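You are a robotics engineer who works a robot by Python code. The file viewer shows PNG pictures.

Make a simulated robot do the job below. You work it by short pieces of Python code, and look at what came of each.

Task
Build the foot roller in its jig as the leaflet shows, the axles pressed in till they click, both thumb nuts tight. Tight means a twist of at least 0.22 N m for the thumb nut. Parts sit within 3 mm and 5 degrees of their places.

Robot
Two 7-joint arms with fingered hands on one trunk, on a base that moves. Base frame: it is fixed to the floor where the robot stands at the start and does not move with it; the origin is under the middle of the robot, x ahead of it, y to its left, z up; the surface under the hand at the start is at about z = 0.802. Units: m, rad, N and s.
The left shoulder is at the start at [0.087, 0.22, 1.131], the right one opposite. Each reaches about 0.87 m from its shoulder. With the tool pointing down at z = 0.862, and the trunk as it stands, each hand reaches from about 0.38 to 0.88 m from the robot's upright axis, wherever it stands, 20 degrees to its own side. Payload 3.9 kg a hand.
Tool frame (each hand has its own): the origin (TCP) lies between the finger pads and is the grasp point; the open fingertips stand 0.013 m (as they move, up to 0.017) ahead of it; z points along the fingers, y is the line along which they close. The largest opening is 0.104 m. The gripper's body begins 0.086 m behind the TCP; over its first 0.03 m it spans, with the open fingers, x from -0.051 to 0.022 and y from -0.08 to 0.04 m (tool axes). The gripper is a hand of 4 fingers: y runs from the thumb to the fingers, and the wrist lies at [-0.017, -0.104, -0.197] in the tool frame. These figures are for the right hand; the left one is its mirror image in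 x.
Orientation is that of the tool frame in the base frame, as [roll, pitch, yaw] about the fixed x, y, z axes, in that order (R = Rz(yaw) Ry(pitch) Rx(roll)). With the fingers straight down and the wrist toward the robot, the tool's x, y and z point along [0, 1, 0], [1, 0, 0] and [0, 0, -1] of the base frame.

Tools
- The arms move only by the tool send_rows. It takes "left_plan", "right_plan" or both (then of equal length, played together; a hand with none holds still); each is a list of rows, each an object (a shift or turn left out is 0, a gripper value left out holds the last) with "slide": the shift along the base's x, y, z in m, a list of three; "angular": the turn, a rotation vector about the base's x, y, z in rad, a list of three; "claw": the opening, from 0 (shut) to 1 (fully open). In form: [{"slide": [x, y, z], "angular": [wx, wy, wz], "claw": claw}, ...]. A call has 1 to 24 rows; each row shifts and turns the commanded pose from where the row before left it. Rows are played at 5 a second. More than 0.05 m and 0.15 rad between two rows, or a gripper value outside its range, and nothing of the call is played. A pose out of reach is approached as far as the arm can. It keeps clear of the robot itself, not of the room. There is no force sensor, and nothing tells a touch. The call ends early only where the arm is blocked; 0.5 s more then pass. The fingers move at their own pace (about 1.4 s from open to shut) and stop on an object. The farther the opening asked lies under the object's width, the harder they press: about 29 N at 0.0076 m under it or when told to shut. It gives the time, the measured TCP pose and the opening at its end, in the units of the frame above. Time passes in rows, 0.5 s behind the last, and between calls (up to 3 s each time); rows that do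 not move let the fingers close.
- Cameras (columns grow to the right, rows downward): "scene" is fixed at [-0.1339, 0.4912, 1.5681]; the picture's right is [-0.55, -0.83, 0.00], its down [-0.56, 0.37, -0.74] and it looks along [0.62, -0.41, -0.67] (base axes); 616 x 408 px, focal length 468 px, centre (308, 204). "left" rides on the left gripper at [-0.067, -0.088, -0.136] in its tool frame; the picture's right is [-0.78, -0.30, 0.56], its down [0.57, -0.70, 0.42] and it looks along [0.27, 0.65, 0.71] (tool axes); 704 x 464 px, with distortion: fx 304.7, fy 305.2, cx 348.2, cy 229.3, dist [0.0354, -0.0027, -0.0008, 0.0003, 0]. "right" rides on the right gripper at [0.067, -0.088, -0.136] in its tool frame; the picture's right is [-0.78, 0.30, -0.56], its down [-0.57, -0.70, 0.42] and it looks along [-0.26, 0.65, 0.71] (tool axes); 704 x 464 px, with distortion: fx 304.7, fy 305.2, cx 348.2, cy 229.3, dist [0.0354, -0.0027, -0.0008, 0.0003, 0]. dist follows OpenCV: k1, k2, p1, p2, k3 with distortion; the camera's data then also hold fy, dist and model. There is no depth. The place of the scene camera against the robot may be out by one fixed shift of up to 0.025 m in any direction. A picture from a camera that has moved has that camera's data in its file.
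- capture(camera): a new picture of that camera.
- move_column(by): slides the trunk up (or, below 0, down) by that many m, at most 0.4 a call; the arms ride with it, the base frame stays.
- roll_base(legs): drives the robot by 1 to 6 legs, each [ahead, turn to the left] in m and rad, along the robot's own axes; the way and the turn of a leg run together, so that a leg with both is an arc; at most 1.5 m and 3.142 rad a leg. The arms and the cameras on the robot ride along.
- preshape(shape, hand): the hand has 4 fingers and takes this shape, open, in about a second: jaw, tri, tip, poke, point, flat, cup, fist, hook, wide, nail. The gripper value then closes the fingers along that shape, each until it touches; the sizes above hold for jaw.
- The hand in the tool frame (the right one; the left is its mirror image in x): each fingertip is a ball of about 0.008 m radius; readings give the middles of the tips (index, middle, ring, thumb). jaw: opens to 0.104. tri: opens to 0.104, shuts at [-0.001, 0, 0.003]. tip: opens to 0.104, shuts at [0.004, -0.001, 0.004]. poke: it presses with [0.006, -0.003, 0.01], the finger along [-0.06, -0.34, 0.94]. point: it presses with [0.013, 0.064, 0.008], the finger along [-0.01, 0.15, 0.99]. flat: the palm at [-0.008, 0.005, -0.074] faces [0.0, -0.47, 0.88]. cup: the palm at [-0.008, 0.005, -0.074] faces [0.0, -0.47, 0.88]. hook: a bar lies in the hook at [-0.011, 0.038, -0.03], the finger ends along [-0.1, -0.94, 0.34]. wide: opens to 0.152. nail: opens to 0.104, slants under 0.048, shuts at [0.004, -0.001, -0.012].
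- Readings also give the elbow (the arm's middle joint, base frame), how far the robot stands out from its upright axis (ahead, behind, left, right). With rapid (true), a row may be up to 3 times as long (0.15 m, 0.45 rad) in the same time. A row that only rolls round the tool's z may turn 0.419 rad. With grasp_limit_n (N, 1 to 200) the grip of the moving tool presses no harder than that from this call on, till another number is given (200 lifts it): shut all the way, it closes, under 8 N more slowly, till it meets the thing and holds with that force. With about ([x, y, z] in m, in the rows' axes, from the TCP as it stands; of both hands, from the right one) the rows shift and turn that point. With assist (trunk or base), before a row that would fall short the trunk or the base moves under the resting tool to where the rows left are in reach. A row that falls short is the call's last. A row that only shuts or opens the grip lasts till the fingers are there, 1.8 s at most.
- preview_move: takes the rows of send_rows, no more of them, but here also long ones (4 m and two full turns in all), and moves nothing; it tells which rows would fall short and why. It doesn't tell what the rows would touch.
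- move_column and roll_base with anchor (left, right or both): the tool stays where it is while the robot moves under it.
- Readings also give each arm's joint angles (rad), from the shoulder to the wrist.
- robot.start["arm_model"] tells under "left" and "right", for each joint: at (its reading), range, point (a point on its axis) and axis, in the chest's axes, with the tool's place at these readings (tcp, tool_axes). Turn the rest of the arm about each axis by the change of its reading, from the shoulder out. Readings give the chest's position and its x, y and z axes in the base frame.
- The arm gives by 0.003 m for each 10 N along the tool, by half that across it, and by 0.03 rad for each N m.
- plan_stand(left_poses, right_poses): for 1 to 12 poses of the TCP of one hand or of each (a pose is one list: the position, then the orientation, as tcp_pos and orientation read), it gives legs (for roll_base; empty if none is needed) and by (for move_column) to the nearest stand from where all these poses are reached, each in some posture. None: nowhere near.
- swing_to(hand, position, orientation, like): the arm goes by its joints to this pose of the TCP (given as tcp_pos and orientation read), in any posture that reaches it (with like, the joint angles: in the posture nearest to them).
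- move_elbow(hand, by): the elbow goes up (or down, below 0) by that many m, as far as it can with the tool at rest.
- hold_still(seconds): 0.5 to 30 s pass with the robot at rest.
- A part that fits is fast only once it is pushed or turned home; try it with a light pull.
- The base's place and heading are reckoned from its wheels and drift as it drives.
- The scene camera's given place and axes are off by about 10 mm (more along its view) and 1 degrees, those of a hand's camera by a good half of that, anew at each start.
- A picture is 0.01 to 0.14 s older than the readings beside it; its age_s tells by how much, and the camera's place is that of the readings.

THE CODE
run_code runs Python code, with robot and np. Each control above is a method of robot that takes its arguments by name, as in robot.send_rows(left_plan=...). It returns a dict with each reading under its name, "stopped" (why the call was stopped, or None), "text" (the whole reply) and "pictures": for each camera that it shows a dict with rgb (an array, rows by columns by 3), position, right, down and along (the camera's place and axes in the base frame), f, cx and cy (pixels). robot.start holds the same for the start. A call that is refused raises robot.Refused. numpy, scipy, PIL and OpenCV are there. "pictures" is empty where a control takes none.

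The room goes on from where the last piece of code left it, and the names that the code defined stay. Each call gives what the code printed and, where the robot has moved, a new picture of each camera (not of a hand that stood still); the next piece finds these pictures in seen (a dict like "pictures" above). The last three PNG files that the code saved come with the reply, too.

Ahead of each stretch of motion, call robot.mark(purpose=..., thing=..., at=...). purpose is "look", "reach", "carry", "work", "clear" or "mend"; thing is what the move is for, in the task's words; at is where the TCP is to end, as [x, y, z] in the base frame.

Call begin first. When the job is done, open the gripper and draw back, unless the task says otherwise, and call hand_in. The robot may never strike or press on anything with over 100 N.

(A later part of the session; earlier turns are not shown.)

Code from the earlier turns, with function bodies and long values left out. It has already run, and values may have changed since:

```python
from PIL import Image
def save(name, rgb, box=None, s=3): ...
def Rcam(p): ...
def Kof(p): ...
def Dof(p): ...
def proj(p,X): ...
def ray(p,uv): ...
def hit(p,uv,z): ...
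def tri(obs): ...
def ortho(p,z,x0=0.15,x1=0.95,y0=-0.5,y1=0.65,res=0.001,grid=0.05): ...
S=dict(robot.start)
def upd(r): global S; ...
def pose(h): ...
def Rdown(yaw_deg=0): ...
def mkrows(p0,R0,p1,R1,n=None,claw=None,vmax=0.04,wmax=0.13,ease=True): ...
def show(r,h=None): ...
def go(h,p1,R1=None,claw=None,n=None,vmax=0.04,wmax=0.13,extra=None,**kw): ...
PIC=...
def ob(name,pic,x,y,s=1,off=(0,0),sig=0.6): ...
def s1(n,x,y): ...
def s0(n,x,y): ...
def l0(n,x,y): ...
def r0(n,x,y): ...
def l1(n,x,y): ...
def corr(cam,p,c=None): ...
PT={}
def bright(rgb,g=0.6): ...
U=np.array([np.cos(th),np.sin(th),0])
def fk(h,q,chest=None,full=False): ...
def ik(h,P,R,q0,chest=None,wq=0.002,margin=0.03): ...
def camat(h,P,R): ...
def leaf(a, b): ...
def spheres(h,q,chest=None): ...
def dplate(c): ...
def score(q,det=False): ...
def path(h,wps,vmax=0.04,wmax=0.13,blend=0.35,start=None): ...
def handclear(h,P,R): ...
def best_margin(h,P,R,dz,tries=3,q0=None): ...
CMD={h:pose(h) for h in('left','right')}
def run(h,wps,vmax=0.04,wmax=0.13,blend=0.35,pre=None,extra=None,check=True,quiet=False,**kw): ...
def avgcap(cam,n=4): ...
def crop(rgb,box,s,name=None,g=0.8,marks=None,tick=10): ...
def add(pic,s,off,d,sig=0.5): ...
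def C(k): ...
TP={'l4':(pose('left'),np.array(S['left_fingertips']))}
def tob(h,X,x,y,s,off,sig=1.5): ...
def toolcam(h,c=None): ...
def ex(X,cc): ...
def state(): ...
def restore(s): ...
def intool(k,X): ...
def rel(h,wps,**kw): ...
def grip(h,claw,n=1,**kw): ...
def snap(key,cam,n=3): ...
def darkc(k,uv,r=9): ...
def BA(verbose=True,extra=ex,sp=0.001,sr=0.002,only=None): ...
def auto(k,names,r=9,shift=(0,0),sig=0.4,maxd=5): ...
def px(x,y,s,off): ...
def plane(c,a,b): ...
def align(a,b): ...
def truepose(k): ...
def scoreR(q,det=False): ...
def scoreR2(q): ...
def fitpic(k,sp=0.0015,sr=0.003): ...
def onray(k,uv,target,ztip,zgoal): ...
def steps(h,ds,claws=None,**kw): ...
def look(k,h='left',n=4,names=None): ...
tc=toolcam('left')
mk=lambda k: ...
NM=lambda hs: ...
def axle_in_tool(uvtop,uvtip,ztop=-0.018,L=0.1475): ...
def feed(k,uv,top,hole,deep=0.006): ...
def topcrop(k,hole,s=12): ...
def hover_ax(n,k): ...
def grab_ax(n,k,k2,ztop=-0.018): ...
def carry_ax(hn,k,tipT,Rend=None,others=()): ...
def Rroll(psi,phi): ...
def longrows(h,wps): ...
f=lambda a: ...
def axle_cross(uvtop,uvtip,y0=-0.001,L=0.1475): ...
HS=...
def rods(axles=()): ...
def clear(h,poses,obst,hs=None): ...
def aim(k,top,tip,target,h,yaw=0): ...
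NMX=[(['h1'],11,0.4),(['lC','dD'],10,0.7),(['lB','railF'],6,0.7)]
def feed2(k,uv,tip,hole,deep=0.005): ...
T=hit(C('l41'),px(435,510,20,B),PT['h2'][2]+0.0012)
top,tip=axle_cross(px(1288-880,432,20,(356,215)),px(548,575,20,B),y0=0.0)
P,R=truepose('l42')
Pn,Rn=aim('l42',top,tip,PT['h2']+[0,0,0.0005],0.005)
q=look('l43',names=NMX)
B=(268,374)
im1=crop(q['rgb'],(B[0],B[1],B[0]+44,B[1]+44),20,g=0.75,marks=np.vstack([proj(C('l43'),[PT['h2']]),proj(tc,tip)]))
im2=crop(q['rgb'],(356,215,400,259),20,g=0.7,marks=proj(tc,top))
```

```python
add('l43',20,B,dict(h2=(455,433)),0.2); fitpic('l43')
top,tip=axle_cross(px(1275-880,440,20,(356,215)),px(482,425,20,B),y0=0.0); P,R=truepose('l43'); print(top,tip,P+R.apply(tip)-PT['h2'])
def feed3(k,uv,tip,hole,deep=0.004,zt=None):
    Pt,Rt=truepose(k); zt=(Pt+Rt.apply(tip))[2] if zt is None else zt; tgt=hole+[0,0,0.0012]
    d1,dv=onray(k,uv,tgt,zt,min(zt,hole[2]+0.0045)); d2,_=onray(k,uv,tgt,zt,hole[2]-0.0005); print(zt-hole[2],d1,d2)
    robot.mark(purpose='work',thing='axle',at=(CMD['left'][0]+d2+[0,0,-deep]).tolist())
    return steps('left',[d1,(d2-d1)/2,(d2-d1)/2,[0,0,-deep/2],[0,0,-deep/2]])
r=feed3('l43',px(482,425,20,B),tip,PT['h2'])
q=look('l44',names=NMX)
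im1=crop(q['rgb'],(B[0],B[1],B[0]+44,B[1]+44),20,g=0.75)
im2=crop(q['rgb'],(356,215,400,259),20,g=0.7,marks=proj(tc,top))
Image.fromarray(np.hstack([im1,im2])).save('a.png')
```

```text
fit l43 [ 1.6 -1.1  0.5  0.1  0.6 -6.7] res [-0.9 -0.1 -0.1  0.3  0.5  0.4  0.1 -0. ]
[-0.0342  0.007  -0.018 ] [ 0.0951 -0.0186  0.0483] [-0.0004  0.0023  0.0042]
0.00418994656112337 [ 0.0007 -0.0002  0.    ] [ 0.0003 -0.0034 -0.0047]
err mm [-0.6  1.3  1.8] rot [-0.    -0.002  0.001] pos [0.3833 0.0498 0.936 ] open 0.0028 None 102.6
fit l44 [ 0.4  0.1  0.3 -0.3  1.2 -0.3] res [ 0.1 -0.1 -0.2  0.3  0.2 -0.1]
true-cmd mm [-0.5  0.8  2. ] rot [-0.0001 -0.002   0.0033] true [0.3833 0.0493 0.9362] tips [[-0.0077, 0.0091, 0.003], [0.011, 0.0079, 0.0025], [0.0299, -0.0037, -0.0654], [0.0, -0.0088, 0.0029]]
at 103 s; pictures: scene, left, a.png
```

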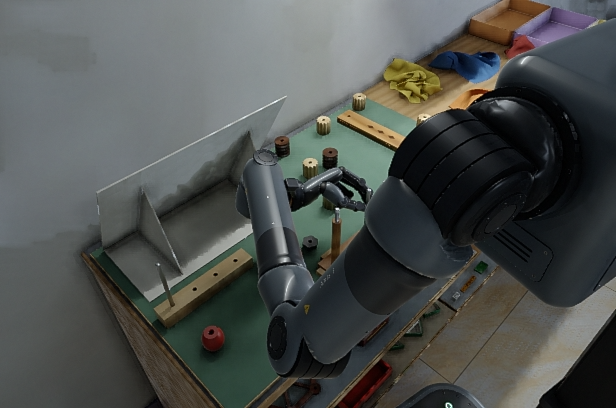

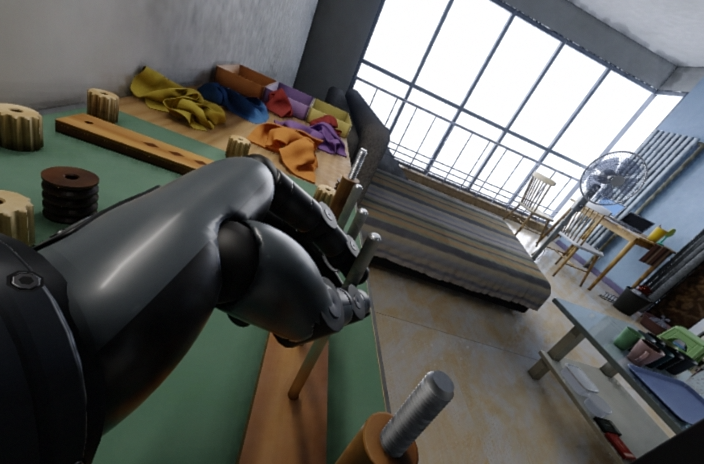

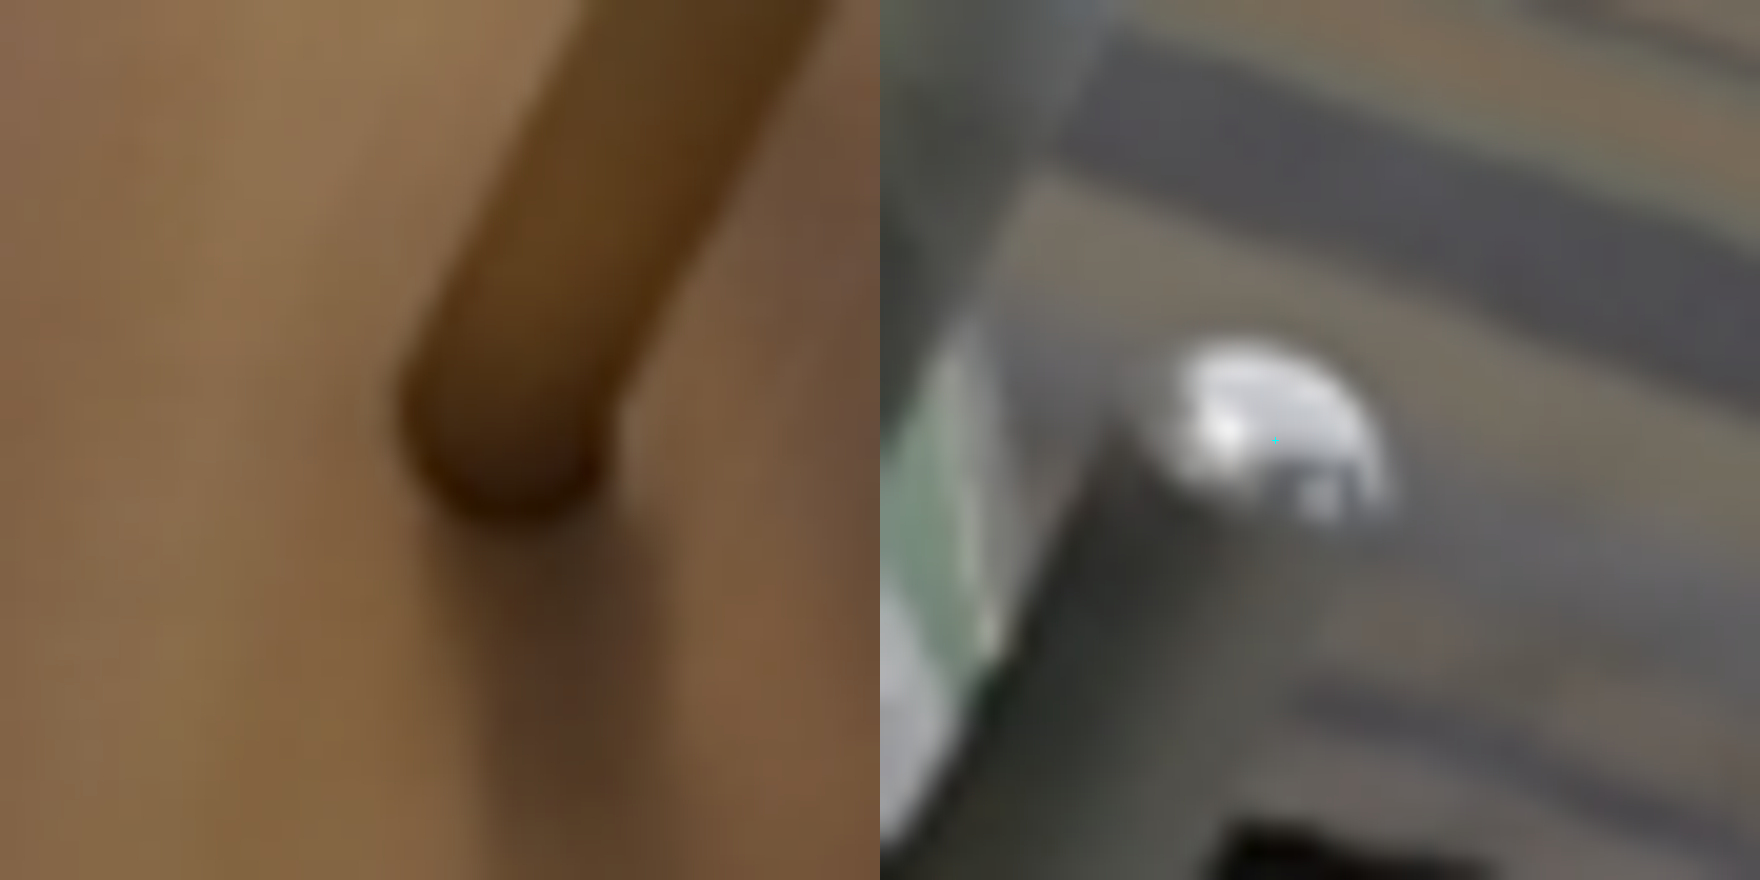

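```python
def viewx(k,name='a.png'):
    crop(PIC[k][1]['rgb'],(250,130,480,440),4,name,g=0.7,marks=proj(C(k),[PT['h2']+[0,0,z] for z in(0,0.03,0.06,0.1385)]+[PT[n]+[0,0,0.1385] for n in('h3','h4')]+[PT['studL'],PT['studR']]))
r=steps('left',[[0,0,-0.004],[0,0,-0.004],[0,0,-0.004],[0,0,-0.004]])
q=look('l45',names=NMX); viewx('l45')
```

```text
err mm [-1.3  1.7  5.9] rot [-0.008 -0.005  0.001] pos [0.3826 0.0502 0.9241] open 0.0032 None 103.7
fit l45 [ 0.5 -0.3  0.8 -0.7  2.7  0.3] res [-0.1 -0.3  0.2  0.2  0.   0. ]
true-cmd mm [-0.9  0.6  7.6] rot [-0.0119 -0.0033  0.0016] true [0.3829 0.0491 0.9258] tips [[-0.0077, 0.0091, 0.003], [0.011, 0.0075, 0.0026], [0.0299, -0.0037, -0.0654], [-0.0012, -0.0088, 0.0029]]
at 104 s; pictures: scene, left, a.png
```

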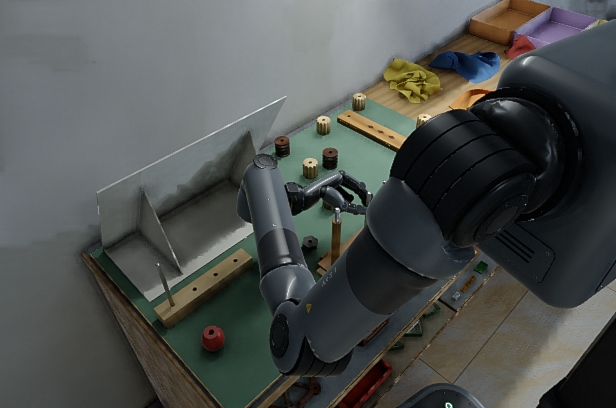

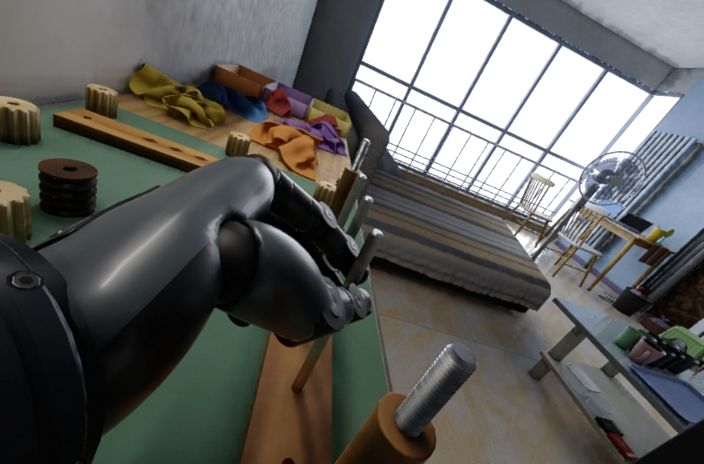

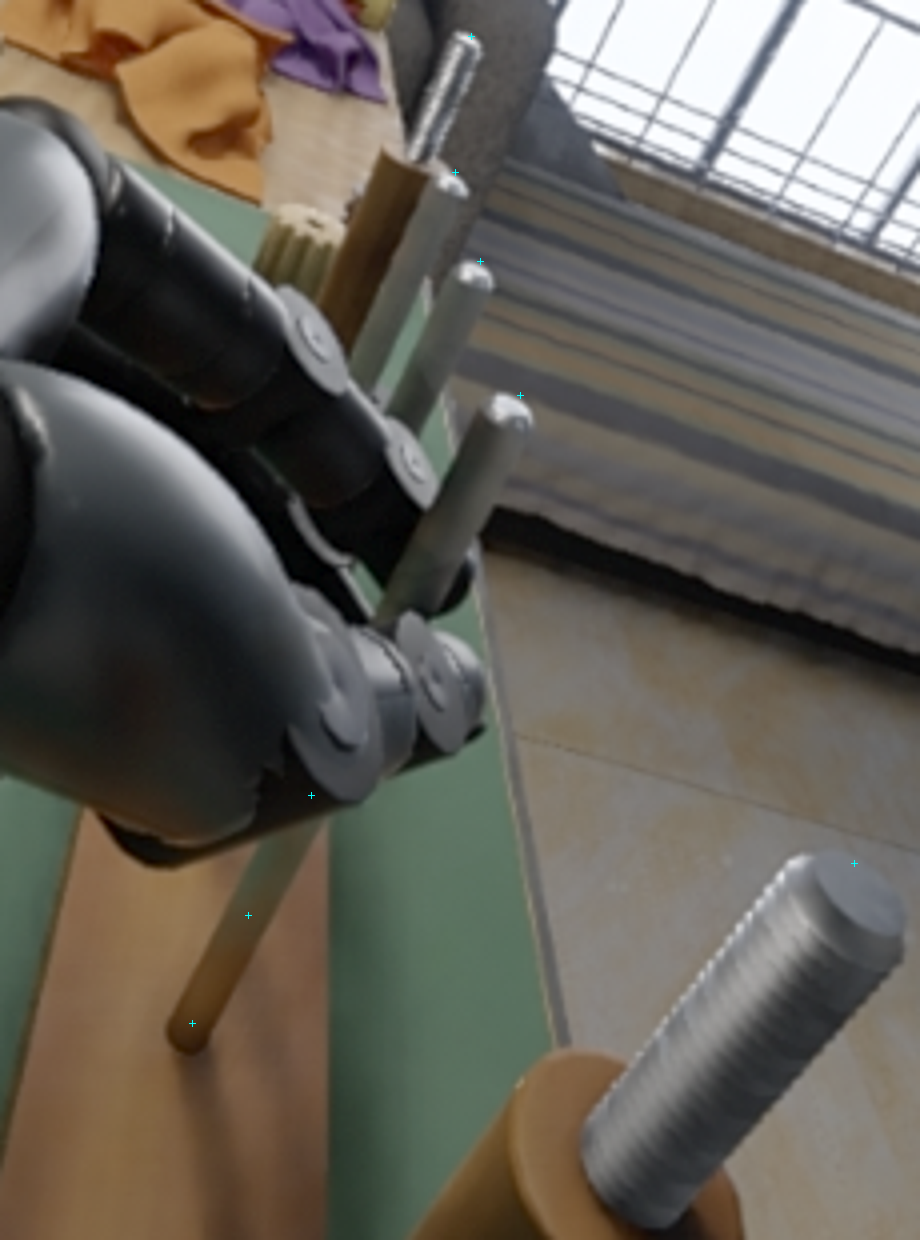

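```python
r=steps('left',[[0,0,-0.003],[0,0,0],[0,0,0.005],[0,0,0.005],[0,0,0.005]])
q=look('l46',names=NMX); viewx('l46')
```

```text
err mm [ 0.  -0.7 -0.4] rot [ 0.008 -0.002 -0.001] pos [0.3839 0.0478 0.9298] open 0.0025 None 105.1
fit l46 [-0.1  1.1  0.3 -2.4  0.9 -1.8] res [-0.1 -0.2 -0.1  0.4  0.2  0.1]
true-cmd mm [-2.   0.9  0.3] rot [ 0.0065 -0.002   0.0013] true [0.3819 0.0494 0.9305] tips [[-0.0067, 0.0072, 0.0035], [0.011, 0.0075, 0.0026], [0.0299, -0.0037, -0.0654], [0.0013, -0.0084, 0.0015]]
at 105 s; pictures: scene, left, a.png
```

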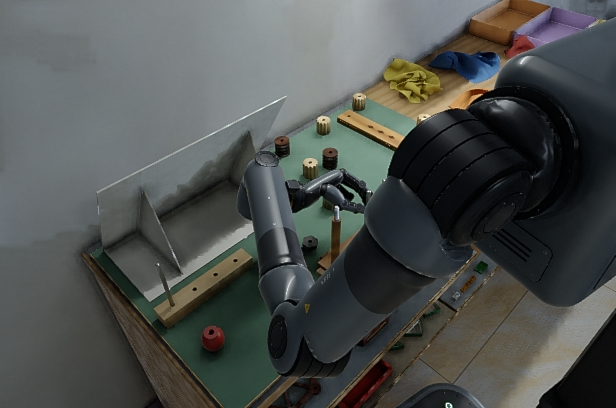

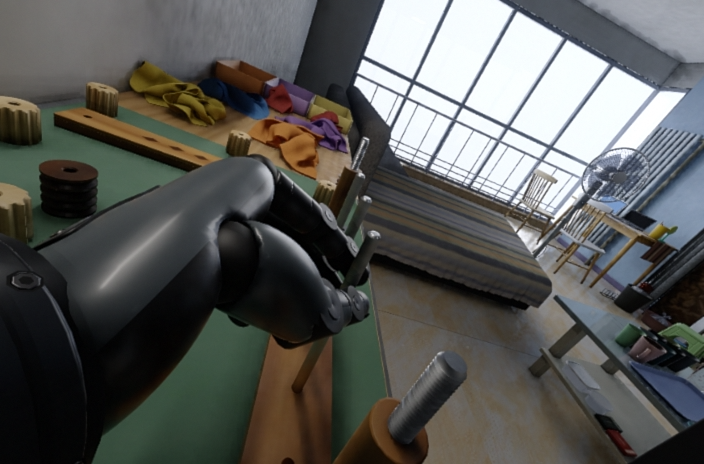

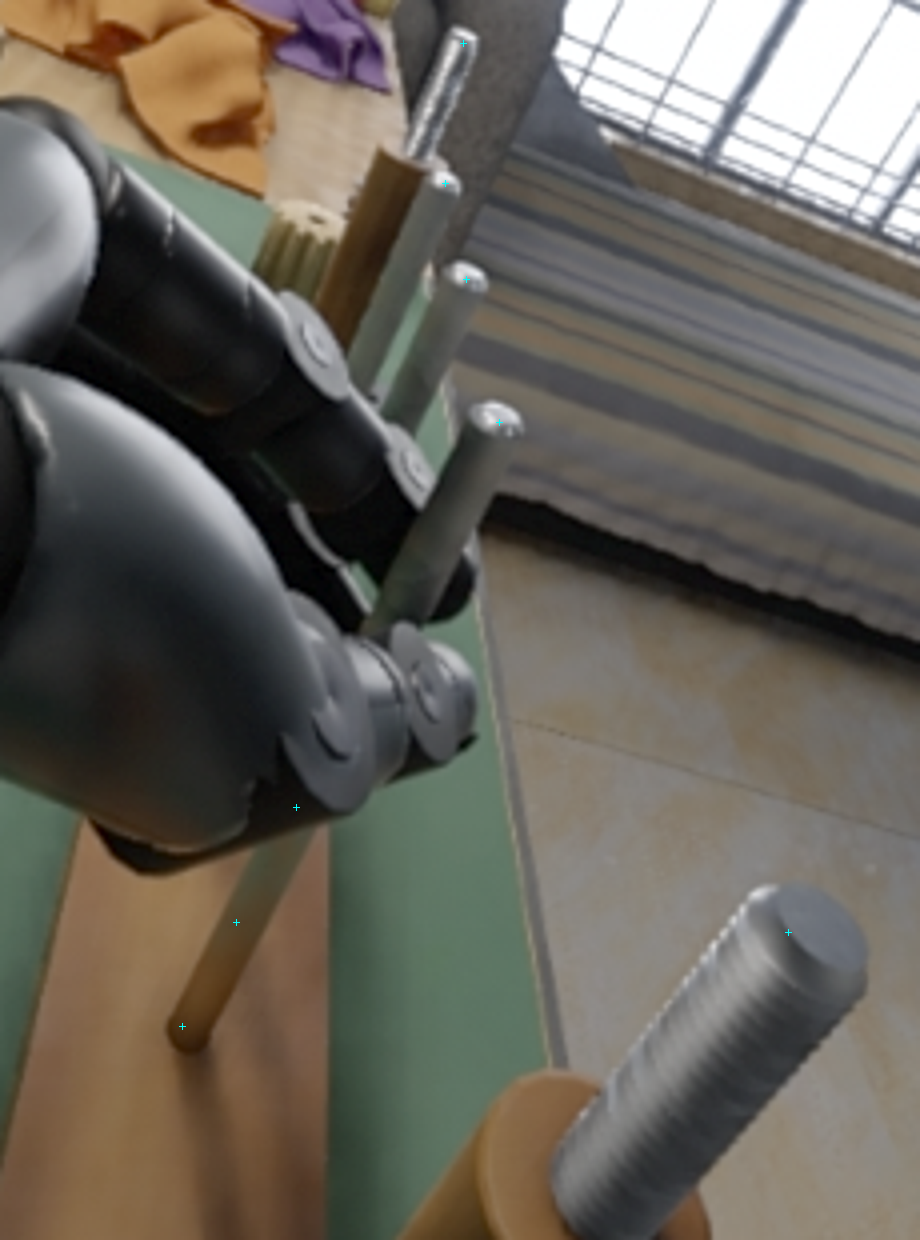

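```python
HS[-1,3]=0.06
for phi in(75,85):
    for psi in(-70,-78,-85,-92):
        R=Rroll(psi,phi); P=PT['h1']+[0,0,-0.012]-R.apply(np.array([0.001,0,0.003])+0.128*np.array([np.sin(np.radians(phi)),0,np.cos(np.radians(phi))]))
        c=clear('left',[(P+[0,0,dz],R) for dz in(-0.005,0.01,0.03)],rods(['h2','h3']))
        print(phi,psi,np.round(P,3),{k:c[k] for k in('plate','postL','studL','h2')},best_margin('left',P,R,0.18,q0=np.array(S['left_joint angles'])))
for psi in(30,12,-10,-25):
    R=Rroll(psi,85); P=PT['ax1']+[0,0,-0.02]
    print(psi,clear('left',[(P,R),(P+[0,0,0.045],R)],[])['plate'],best_margin('left',P,R,0.18,q0=np.array(S['left_joint angles'])))
```

```text
75 -70 [0.375 0.095 0.948] {'plate': (0.032, 19), 'postL': (0.004, 3), 'studL': (0.01, 3), 'h2': (0.022, 6)} (np.float64(0.5), 6)
75 -78 [0.375 0.095 0.948] {'plate': (0.017, 19), 'postL': (0.008, 3), 'studL': (0.014, 3), 'h2': (0.018, 6)} (np.float64(0.41), 6)
75 -85 [0.375 0.094 0.948] {'plate': (0.007, 19), 'postL': (0.012, 3), 'studL': (0.018, 3), 'h2': (0.015, 6)} (np.float64(0.33), 6)
75 -92 [0.375 0.094 0.948] {'plate': (0.0, 19), 'postL': (0.013, 2), 'studL': (0.019, 2), 'h2': (0.012, 6)} (np.float64(0.25), 6)
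85 -70 [0.375 0.095 0.948] {'plate': (0.046, 19), 'postL': (0.005, 3), 'studL': (0.01, 3), 'h2': (0.023, 6)} (np.float64(0.37), 6)
85 -78 [0.376 0.095 0.948] {'plate': (0.032, 19), 'postL': (0.009, 3), 'studL': (0.015, 3), 'h2': (0.019, 6)} (np.float64(0.28), 6)
85 -85 [0.376 0.094 0.948] {'plate': (0.022, 19), 'postL': (0.013, 3), 'studL': (0.018, 3), 'h2': (0.016, 6)} (np.float64(0.19), 6)
85 -92 [0.376 0.094 0.948] {'plate': (0.015, 19), 'postL': (0.013, 2), 'studL': (0.019, 2), 'h2': (0.012, 6)} (np.float64(0.1), 6)
30 (0.111, 8) (np.float64(0.78), 5)
12 (0.097, 8) (np.float64(0.63), 6)
-10 (0.074, 10) ('X', np.float64(0.002))
-25 (0.057, 10) ('X', np.float64(0.021))
at 105 s; pictures: none, as the robot has not moved
```

```python
p0,R0=CMD['left']; xh=-R0.apply([0,0,1]); xh[2]=0; xh/=np.linalg.norm(xh); print(xh)
Rp=Rroll(18,85); a=PT['ax1']; GT=np.array([0.001,0,0.003])
Pp=np.array([a[0],a[1],0.9615-0.021])-Rp.apply(GT)
st=(p0+[0,0,-0.0035],R0)
wps=[(st[0]+xh*0.025+[0,0,0.02],R0,0.25),([0.415,0.10,1.025],Rroll(-48,68),0.25),([0.42,0.25,1.04],Rroll(-15,75),0.25),([0.44,0.42,1.02],Rp,0.25),(Pp+[0,0,0.045],Rp,0.25)]
rows,poses=path('left',wps,start=st)
ob_=rods(['h2','h3','h4'])+[('ax1',a[:2],0.84,0.962,0.0035)]
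print(len(rows),clear('left',poses[1:],ob_))
print(robot.preview_move(left_plan=rows)['text'].split('\n')[0])
```

```text
[0.7855 0.6189 0.    ]
15 {'plate': (0.038, 19), 'wall': (0.219, 19), 'table': (0.107, 13), 'postL': (0.028, 4), 'studL': (0.034, 4), 'postR': (0.119, 0), 'studR': (0.125, 0), 'h2': (-0.001, 0), 'h3': (0.033, 0), 'h4': (0.08, 0), 'ax1': (0.006, 1)}
every row is in reach
at 105 s; pictures: scene
```

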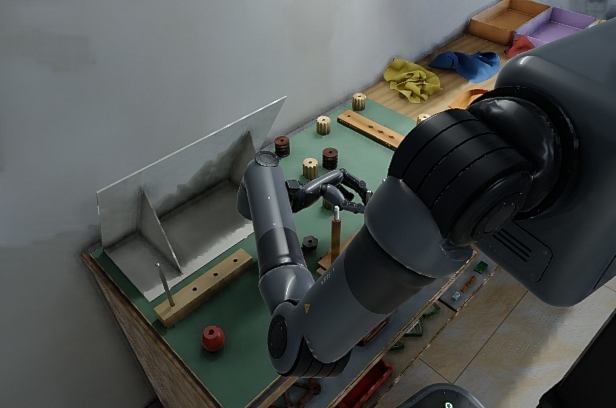

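```python
robot.mark(purpose='clear',thing='axle',at=wps[1][0])
r=steps('left',[[0,0,-0.0035],[0,0,0],[0,0,0]],[None,0.12,0.25])
robot.mark(purpose='reach',thing='axle',at=Pp.tolist())
r=run('left',wps)
q=snap('l47','left'); print(TP['l47'][1])
crop(q['rgb'],(150,130,520,464),4,'a.png',g=0.7,marks=proj(C('l47'),[PT[k] for k in('ax1','ab1','ab2','ab3','dF','h1','studL','studR','nutL')]+[PT[n]+[0,0,0.1385] for n in('h2','h3','h4')]))
```

```text
err mm [-2.   1.5  0.7] rot [ 0.005 -0.002  0.   ] pos [0.3819 0.05   0.9274] open 0.0256 None 107.1
15 rows; err mm [-2.5  2.6  2.4] rot [ 0.003  0.003 -0.002]
left [0.4389 0.4605 0.9892] [-3.121  1.48   1.903] open 0.0261 q [-0.25, 0.562, 0.618, 1.459, 2.087, -1.265, -0.01] elb [0.0226, 0.3925, 1.0701]
t 110.5 stopped None chest [-0.0002, 0.0009, 1.3031]
[[-0.009   0.0209  0.0037]
 [ 0.0112  0.022   0.0044]
 [ 0.0298 -0.0059 -0.0544]
 [-0.0005 -0.0223  0.0027]]
at 110 s; pictures: scene, left, a.png
```

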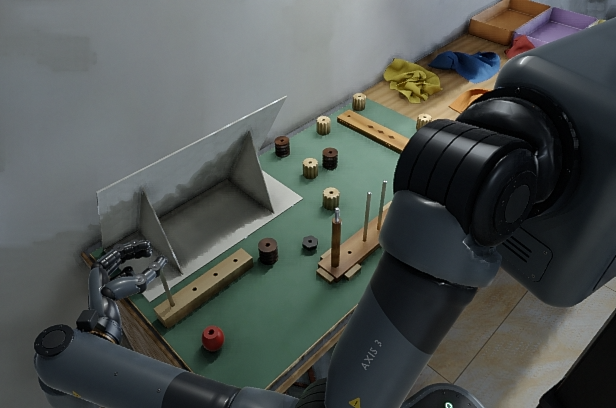

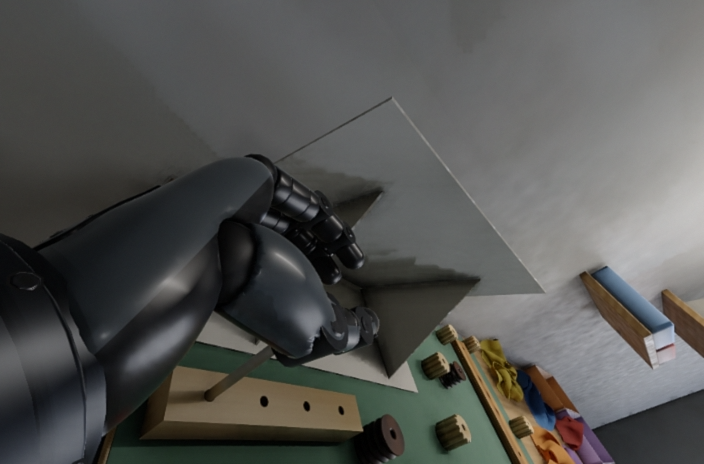

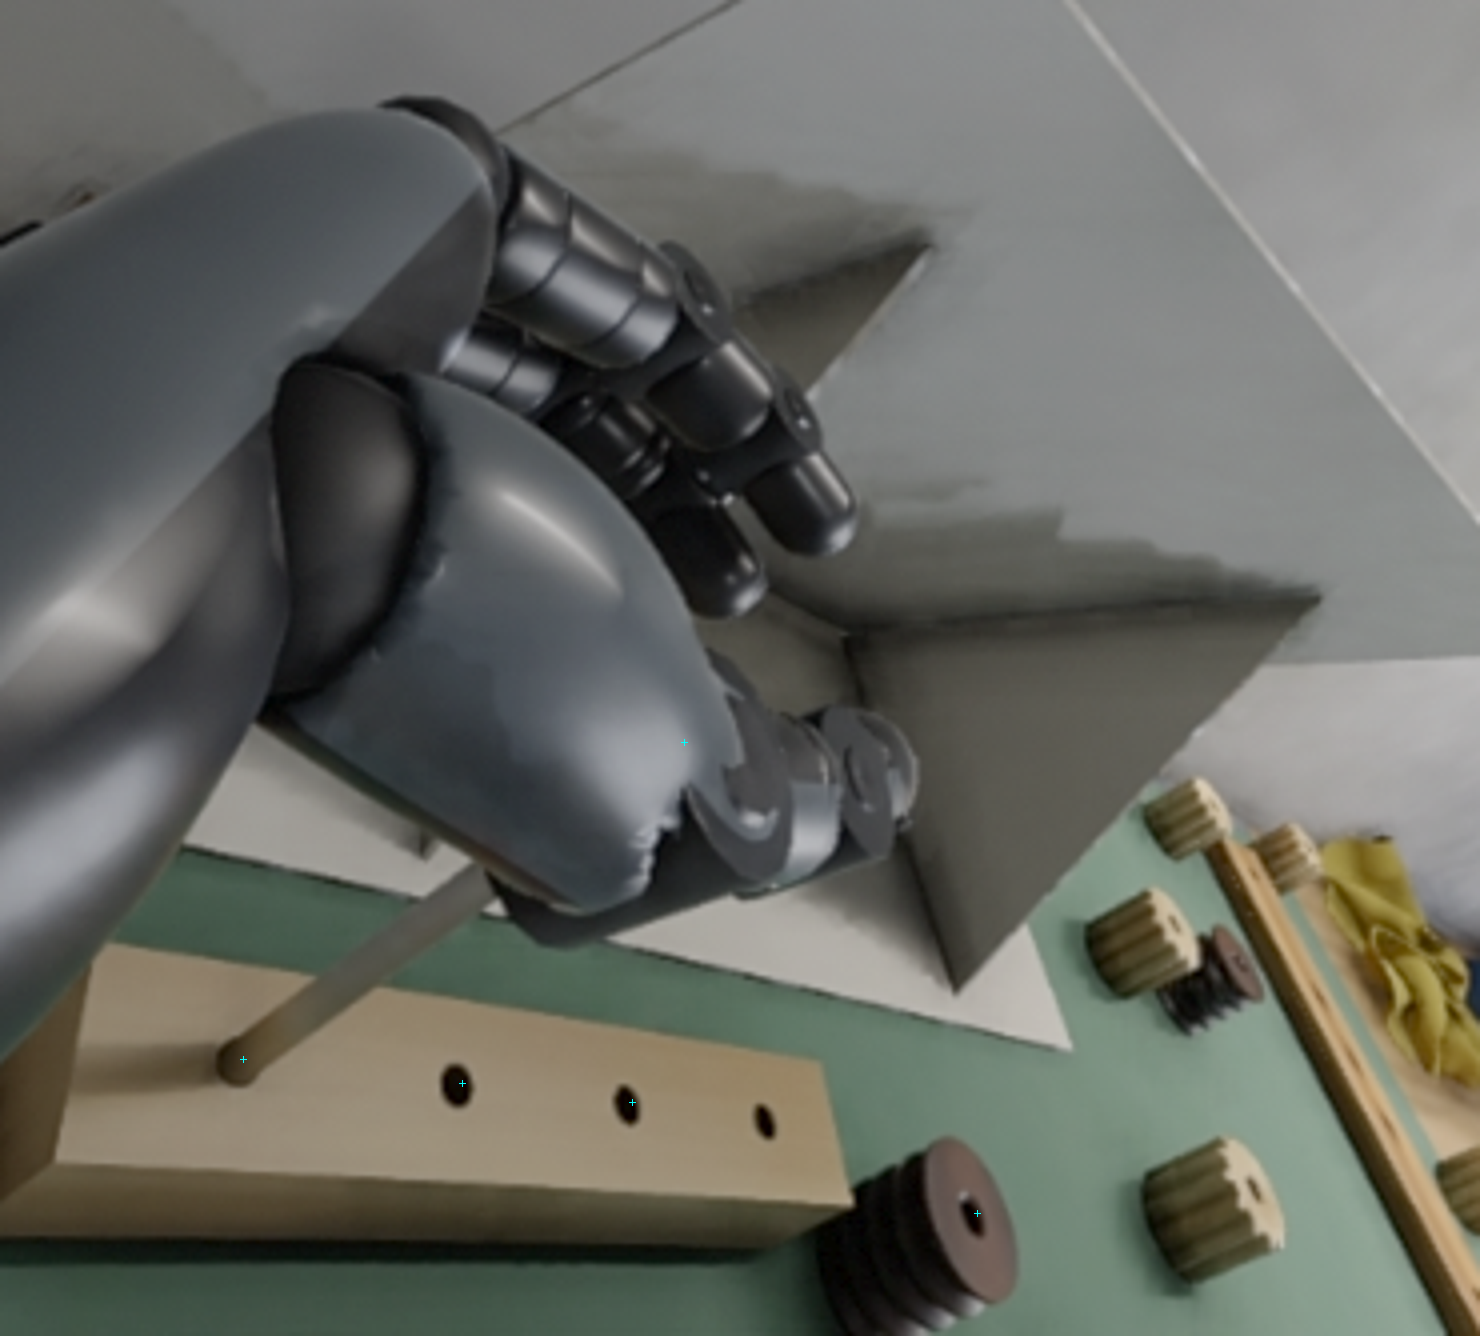

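```python
auto('l47',['ab2','ab3','ab4'],8,(-1,0.5)); auto('l47',['dF'],6,(-1,0.5),0.6)
add('l47',4,(150,130),dict(ab1=(238,1062),st_fr=(1072,1051),blk_fr=(822,1062),blk_nr=(853,1205)),0.7); add('l47',1,(0,0),dict(st_tr=(545,292)),1.2)
fitpic('l47'); P,R=truepose('l47'); print(P-CMD['left'][0],(R*CMD['left'][1].inv()).as_rotvec())
t=intool('l47',[PT['ax1'][0],PT['ax1'][1],0.9615-0.021]); d=R.apply(t-np.array([0.001,0,0.002])); print(t,d)
r=rel('left',[([d[0],d[1],-0.012],None,0.2),(d,None,0.2)],vmax=0.018,extra=[{'claw':0.0}],grasp_limit_n=14)
q=snap('l48','left'); print(TP['l48'][1])
eT=np.array([np.sin(np.radians(85)),0,np.cos(np.radians(85))]); GT=np.array([0.001,0,0.002])
crop(q['rgb'],(180,210,440,440),6,'a.png',g=0.6,marks=np.vstack([proj(tc,TP['l48'][1]),proj(tc,[GT+eT*s for s in(-0.02,0.06,0.0985)])]))
```

```text
ab2 [263.6 401. ] [-0.4  0.2] 73
ab3 [306.3 405.8] [-0.4  0.2] 51
ab4 [340.8 410.1] [-0.4  0.2] 36
dF [392.7 433.9] [-0.2  0.5] 38
fit l47 [ 0.9 -0.5 -0.2  0.9  0.3 -1.6] res [-0.  -0.   0.1  0.   0.2  0.   0.  -0.2 -0.3 -0.2 -0.2 -0.2 -0.9  0.3  0.4  0.1  0.  -0.4]
[-0.0012  0.0022  0.0033] [0.0025 0.0009 0.0003]
[0.0489 0.0005 0.0098] [ 0.0015 -0.0031 -0.0484]
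5 rows; err mm [-1.   2.3  2.4] rot [ 0.004  0.003 -0.002]
left [0.442  0.457  0.9408] [-3.122  1.479  1.902] open 0.0016 q [-0.178, 0.532, 0.593, 1.29, 2.059, -1.311, -0.138] elb [0.042, 0.3843, 1.0645]
t 113.2 stopped None chest [-0.0001, 0.001, 1.3031]
[[-0.0069  0.007   0.0044]
 [ 0.0111  0.0074  0.0041]
 [ 0.0301 -0.0071 -0.0594]
 [ 0.0001 -0.0095  0.0027]]
at 113 s; pictures: scene, left, a.png
```

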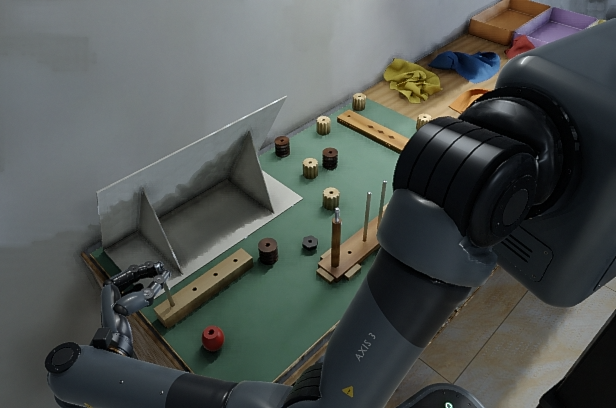

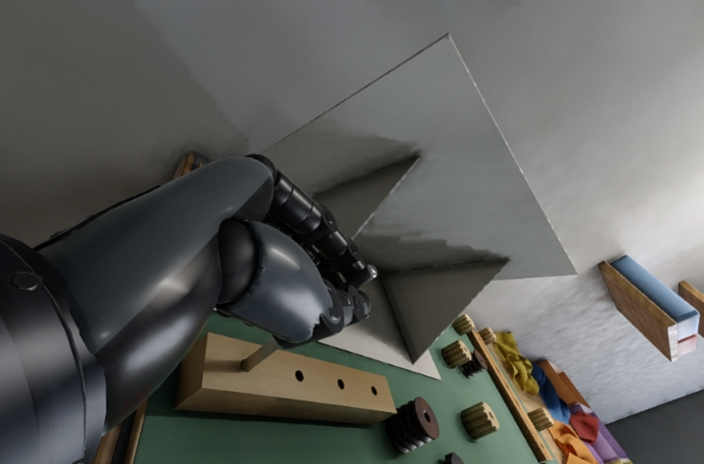

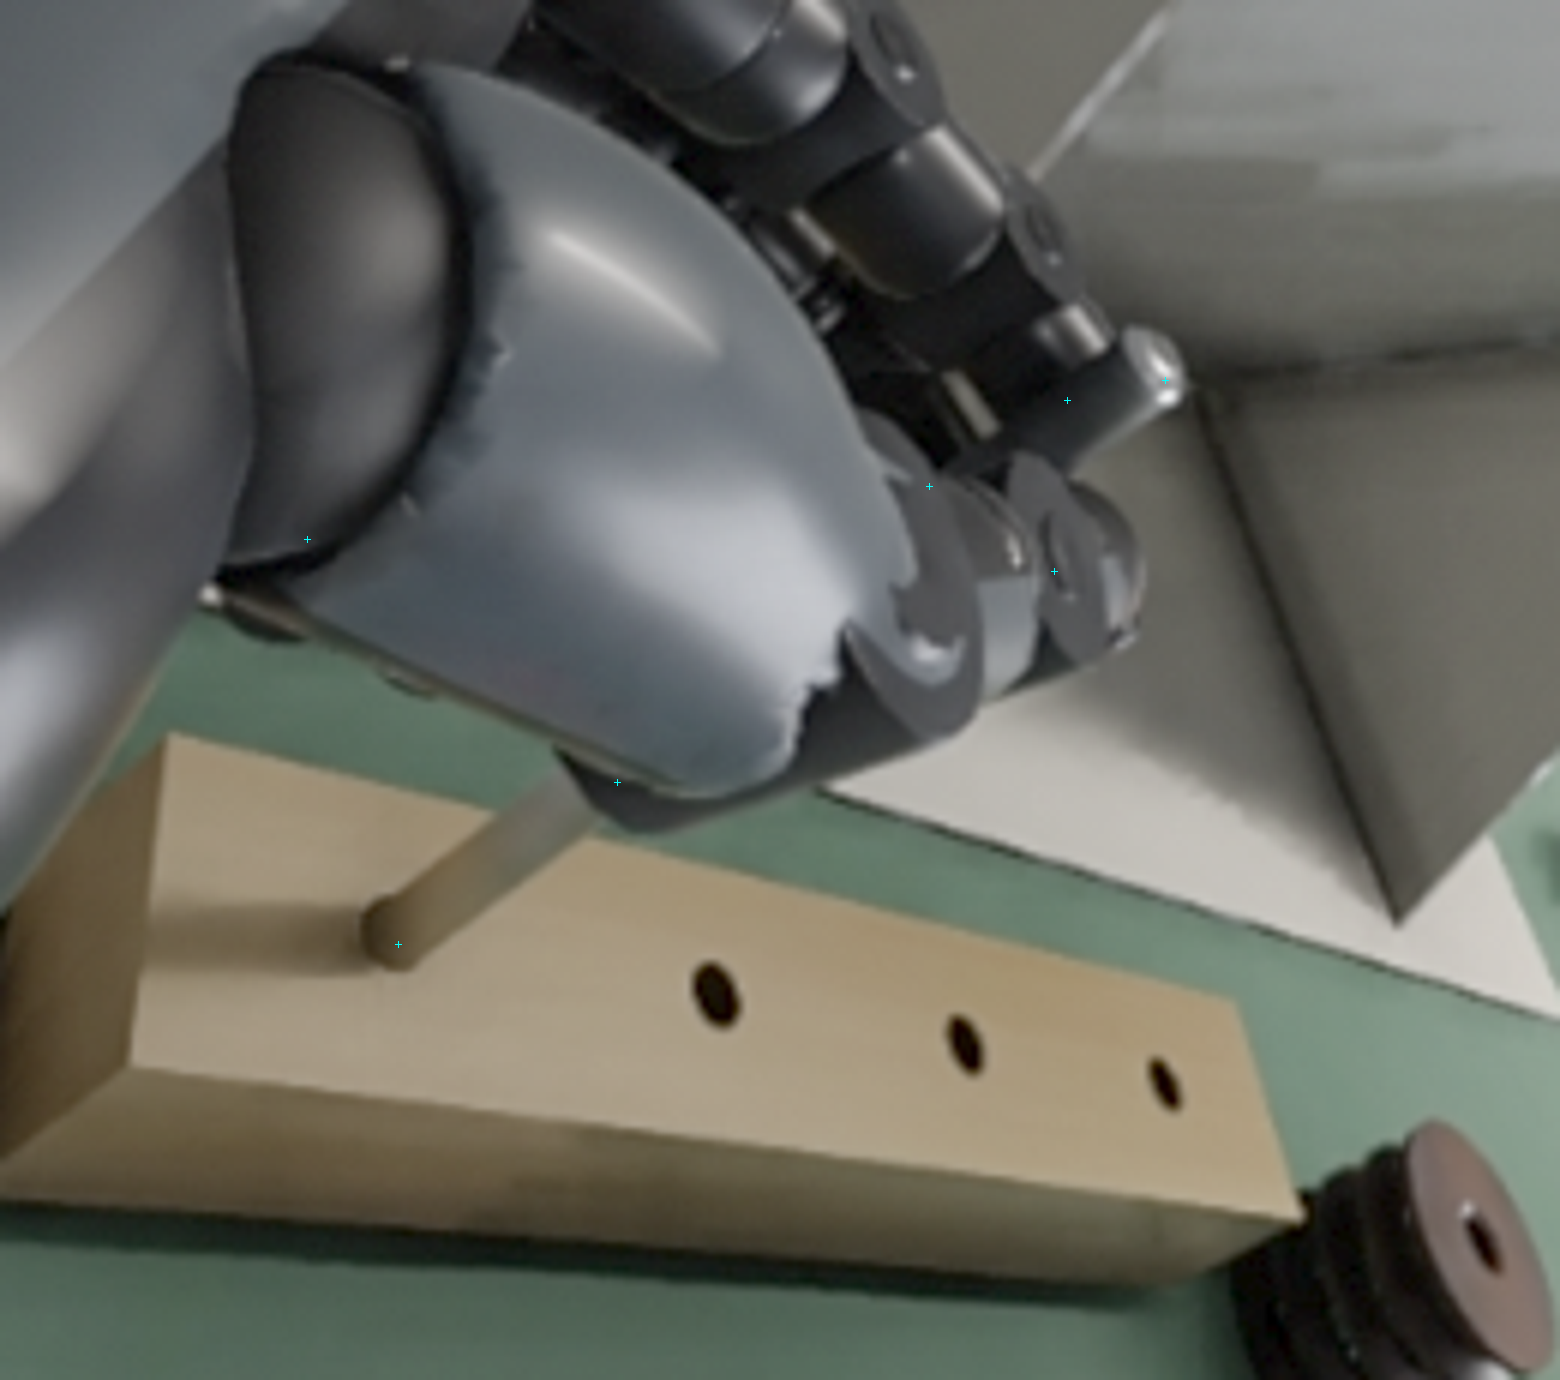

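```python
top=GT-eT*0.02; tip=GT+eT*0.1275
p0,R0=CMD['left']; Rv=Rroll(-77,85)
rT=tip-tc['position']; rw=Rv.apply(rT/np.linalg.norm(rT)); print(rw)
tg=PT['h1']+[0,0,0.016]-Rv.apply(tip)-np.array([-0.001,0.001,0.002])+0.003*U; print(tg)
wps=[(p0+[0,0,0.05],R0),([0.43,0.33,1.005],Rroll(-5,85)),([0.405,0.17,1.012],Rroll(-45,85)),([0.387,0.102,1.005],Rroll(-66,85)),(tg,Rv)]
rows,poses=path('left',wps,vmax=0.035,wmax=0.12)
HA=np.vstack([HS,[np.append(top+(tip-top)*t,0.0035) for t in np.linspace(0,1,12)]])
obs=rods(['h2','h3'])+[('dF',PT['dF'][:2],0.81,0.854,0.019)]
print(len(rows),clear('left',poses[2:],obs,HA))
print([np.round(P+R.apply(tip),3).tolist() for P,R in poses[:5]])
print(robot.preview_move(left_plan=rows)['text'].split('\n')[0])
```

```text
[-0.4321 -0.4494 -0.7819]
[0.3785 0.0942 0.9734]
17 {'plate': (0.031, 19), 'wall': (0.171, 19), 'table': (0.029, 31), 'postL': (0.017, 3), 'studL': (0.016, 2), 'postR': (0.144, 9), 'studR': (0.149, 8), 'h2': (0.022, 7), 'h3': (0.064, 7), 'dF': (0.038, 31)}
[[0.444, 0.453, 0.81], [0.444, 0.453, 0.827], [0.443, 0.445, 0.854], [0.44, 0.419, 0.864], [0.436, 0.385, 0.869]]
every row is in reach
at 113 s; pictures: scene
```

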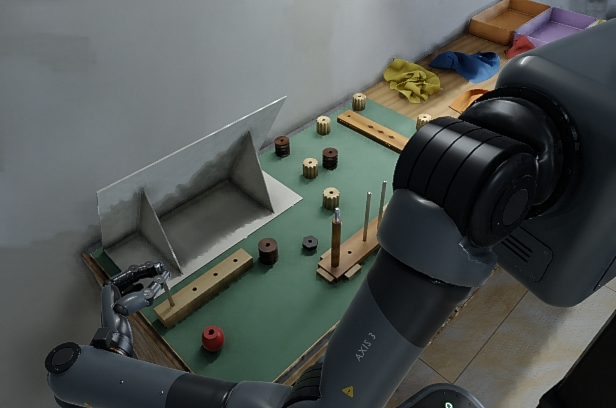

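```python
def run2(h,lift,wps,vmax=0.04,wmax=0.13,**kw):
    """straight lift rows first, then a rounded path, in one call"""
    p0,R0=CMD[h]; pre=[{'slide':[0,0,float(z)]} for z in lift]
    CMD[h]=(p0+[0,0,sum(lift)],R0)
    try: return run(h,wps,vmax,wmax,pre=pre,**kw)
    except RuntimeError as e:
        if str(e)=='preview': CMD[h]=(p0,R0)
        raise
robot.mark(purpose='carry',thing='axle',at=(tg-[0,0,0.028]).tolist())
r=run2('left',[0.01,0.016,0.016],[(p0+[0,-0.01,0.056],R0)]+wps[1:],vmax=0.035,wmax=0.12)
q=snap('l49','left'); print(TP['l49'][1])
crop(q['rgb'],(150,180,470,464),5,'a.png',g=0.7,marks=np.vstack([proj(C('l49'),[PT[k] for k in('h1','studL','studR','bc_fl','bc_nl')]+[PT[k]+[0,0,0.137] for k in('h2','h3','h4')]),proj(tc,[top,tip])]))
```

```text
19 rows; err mm [-1.8  2.5 -0.3] rot [ 0.003  0.    -0.   ]
left [0.3767 0.0967 0.9731] [-3.109  1.483  0.259] open 0.0 q [0.445, 0.515, -0.468, 1.293, 2.126, -1.89, -0.147] elb [0.2243, 0.3391, 1.0848]
t 117.5 stopped None chest [-0.0001, 0.0008, 1.3029]
[[-0.0073  0.007   0.0027]
 [ 0.0112  0.0019  0.0021]
 [ 0.0302 -0.0046 -0.0637]
 [-0.0006 -0.0037  0.0006]]
at 118 s; pictures: scene, left, a.png
```

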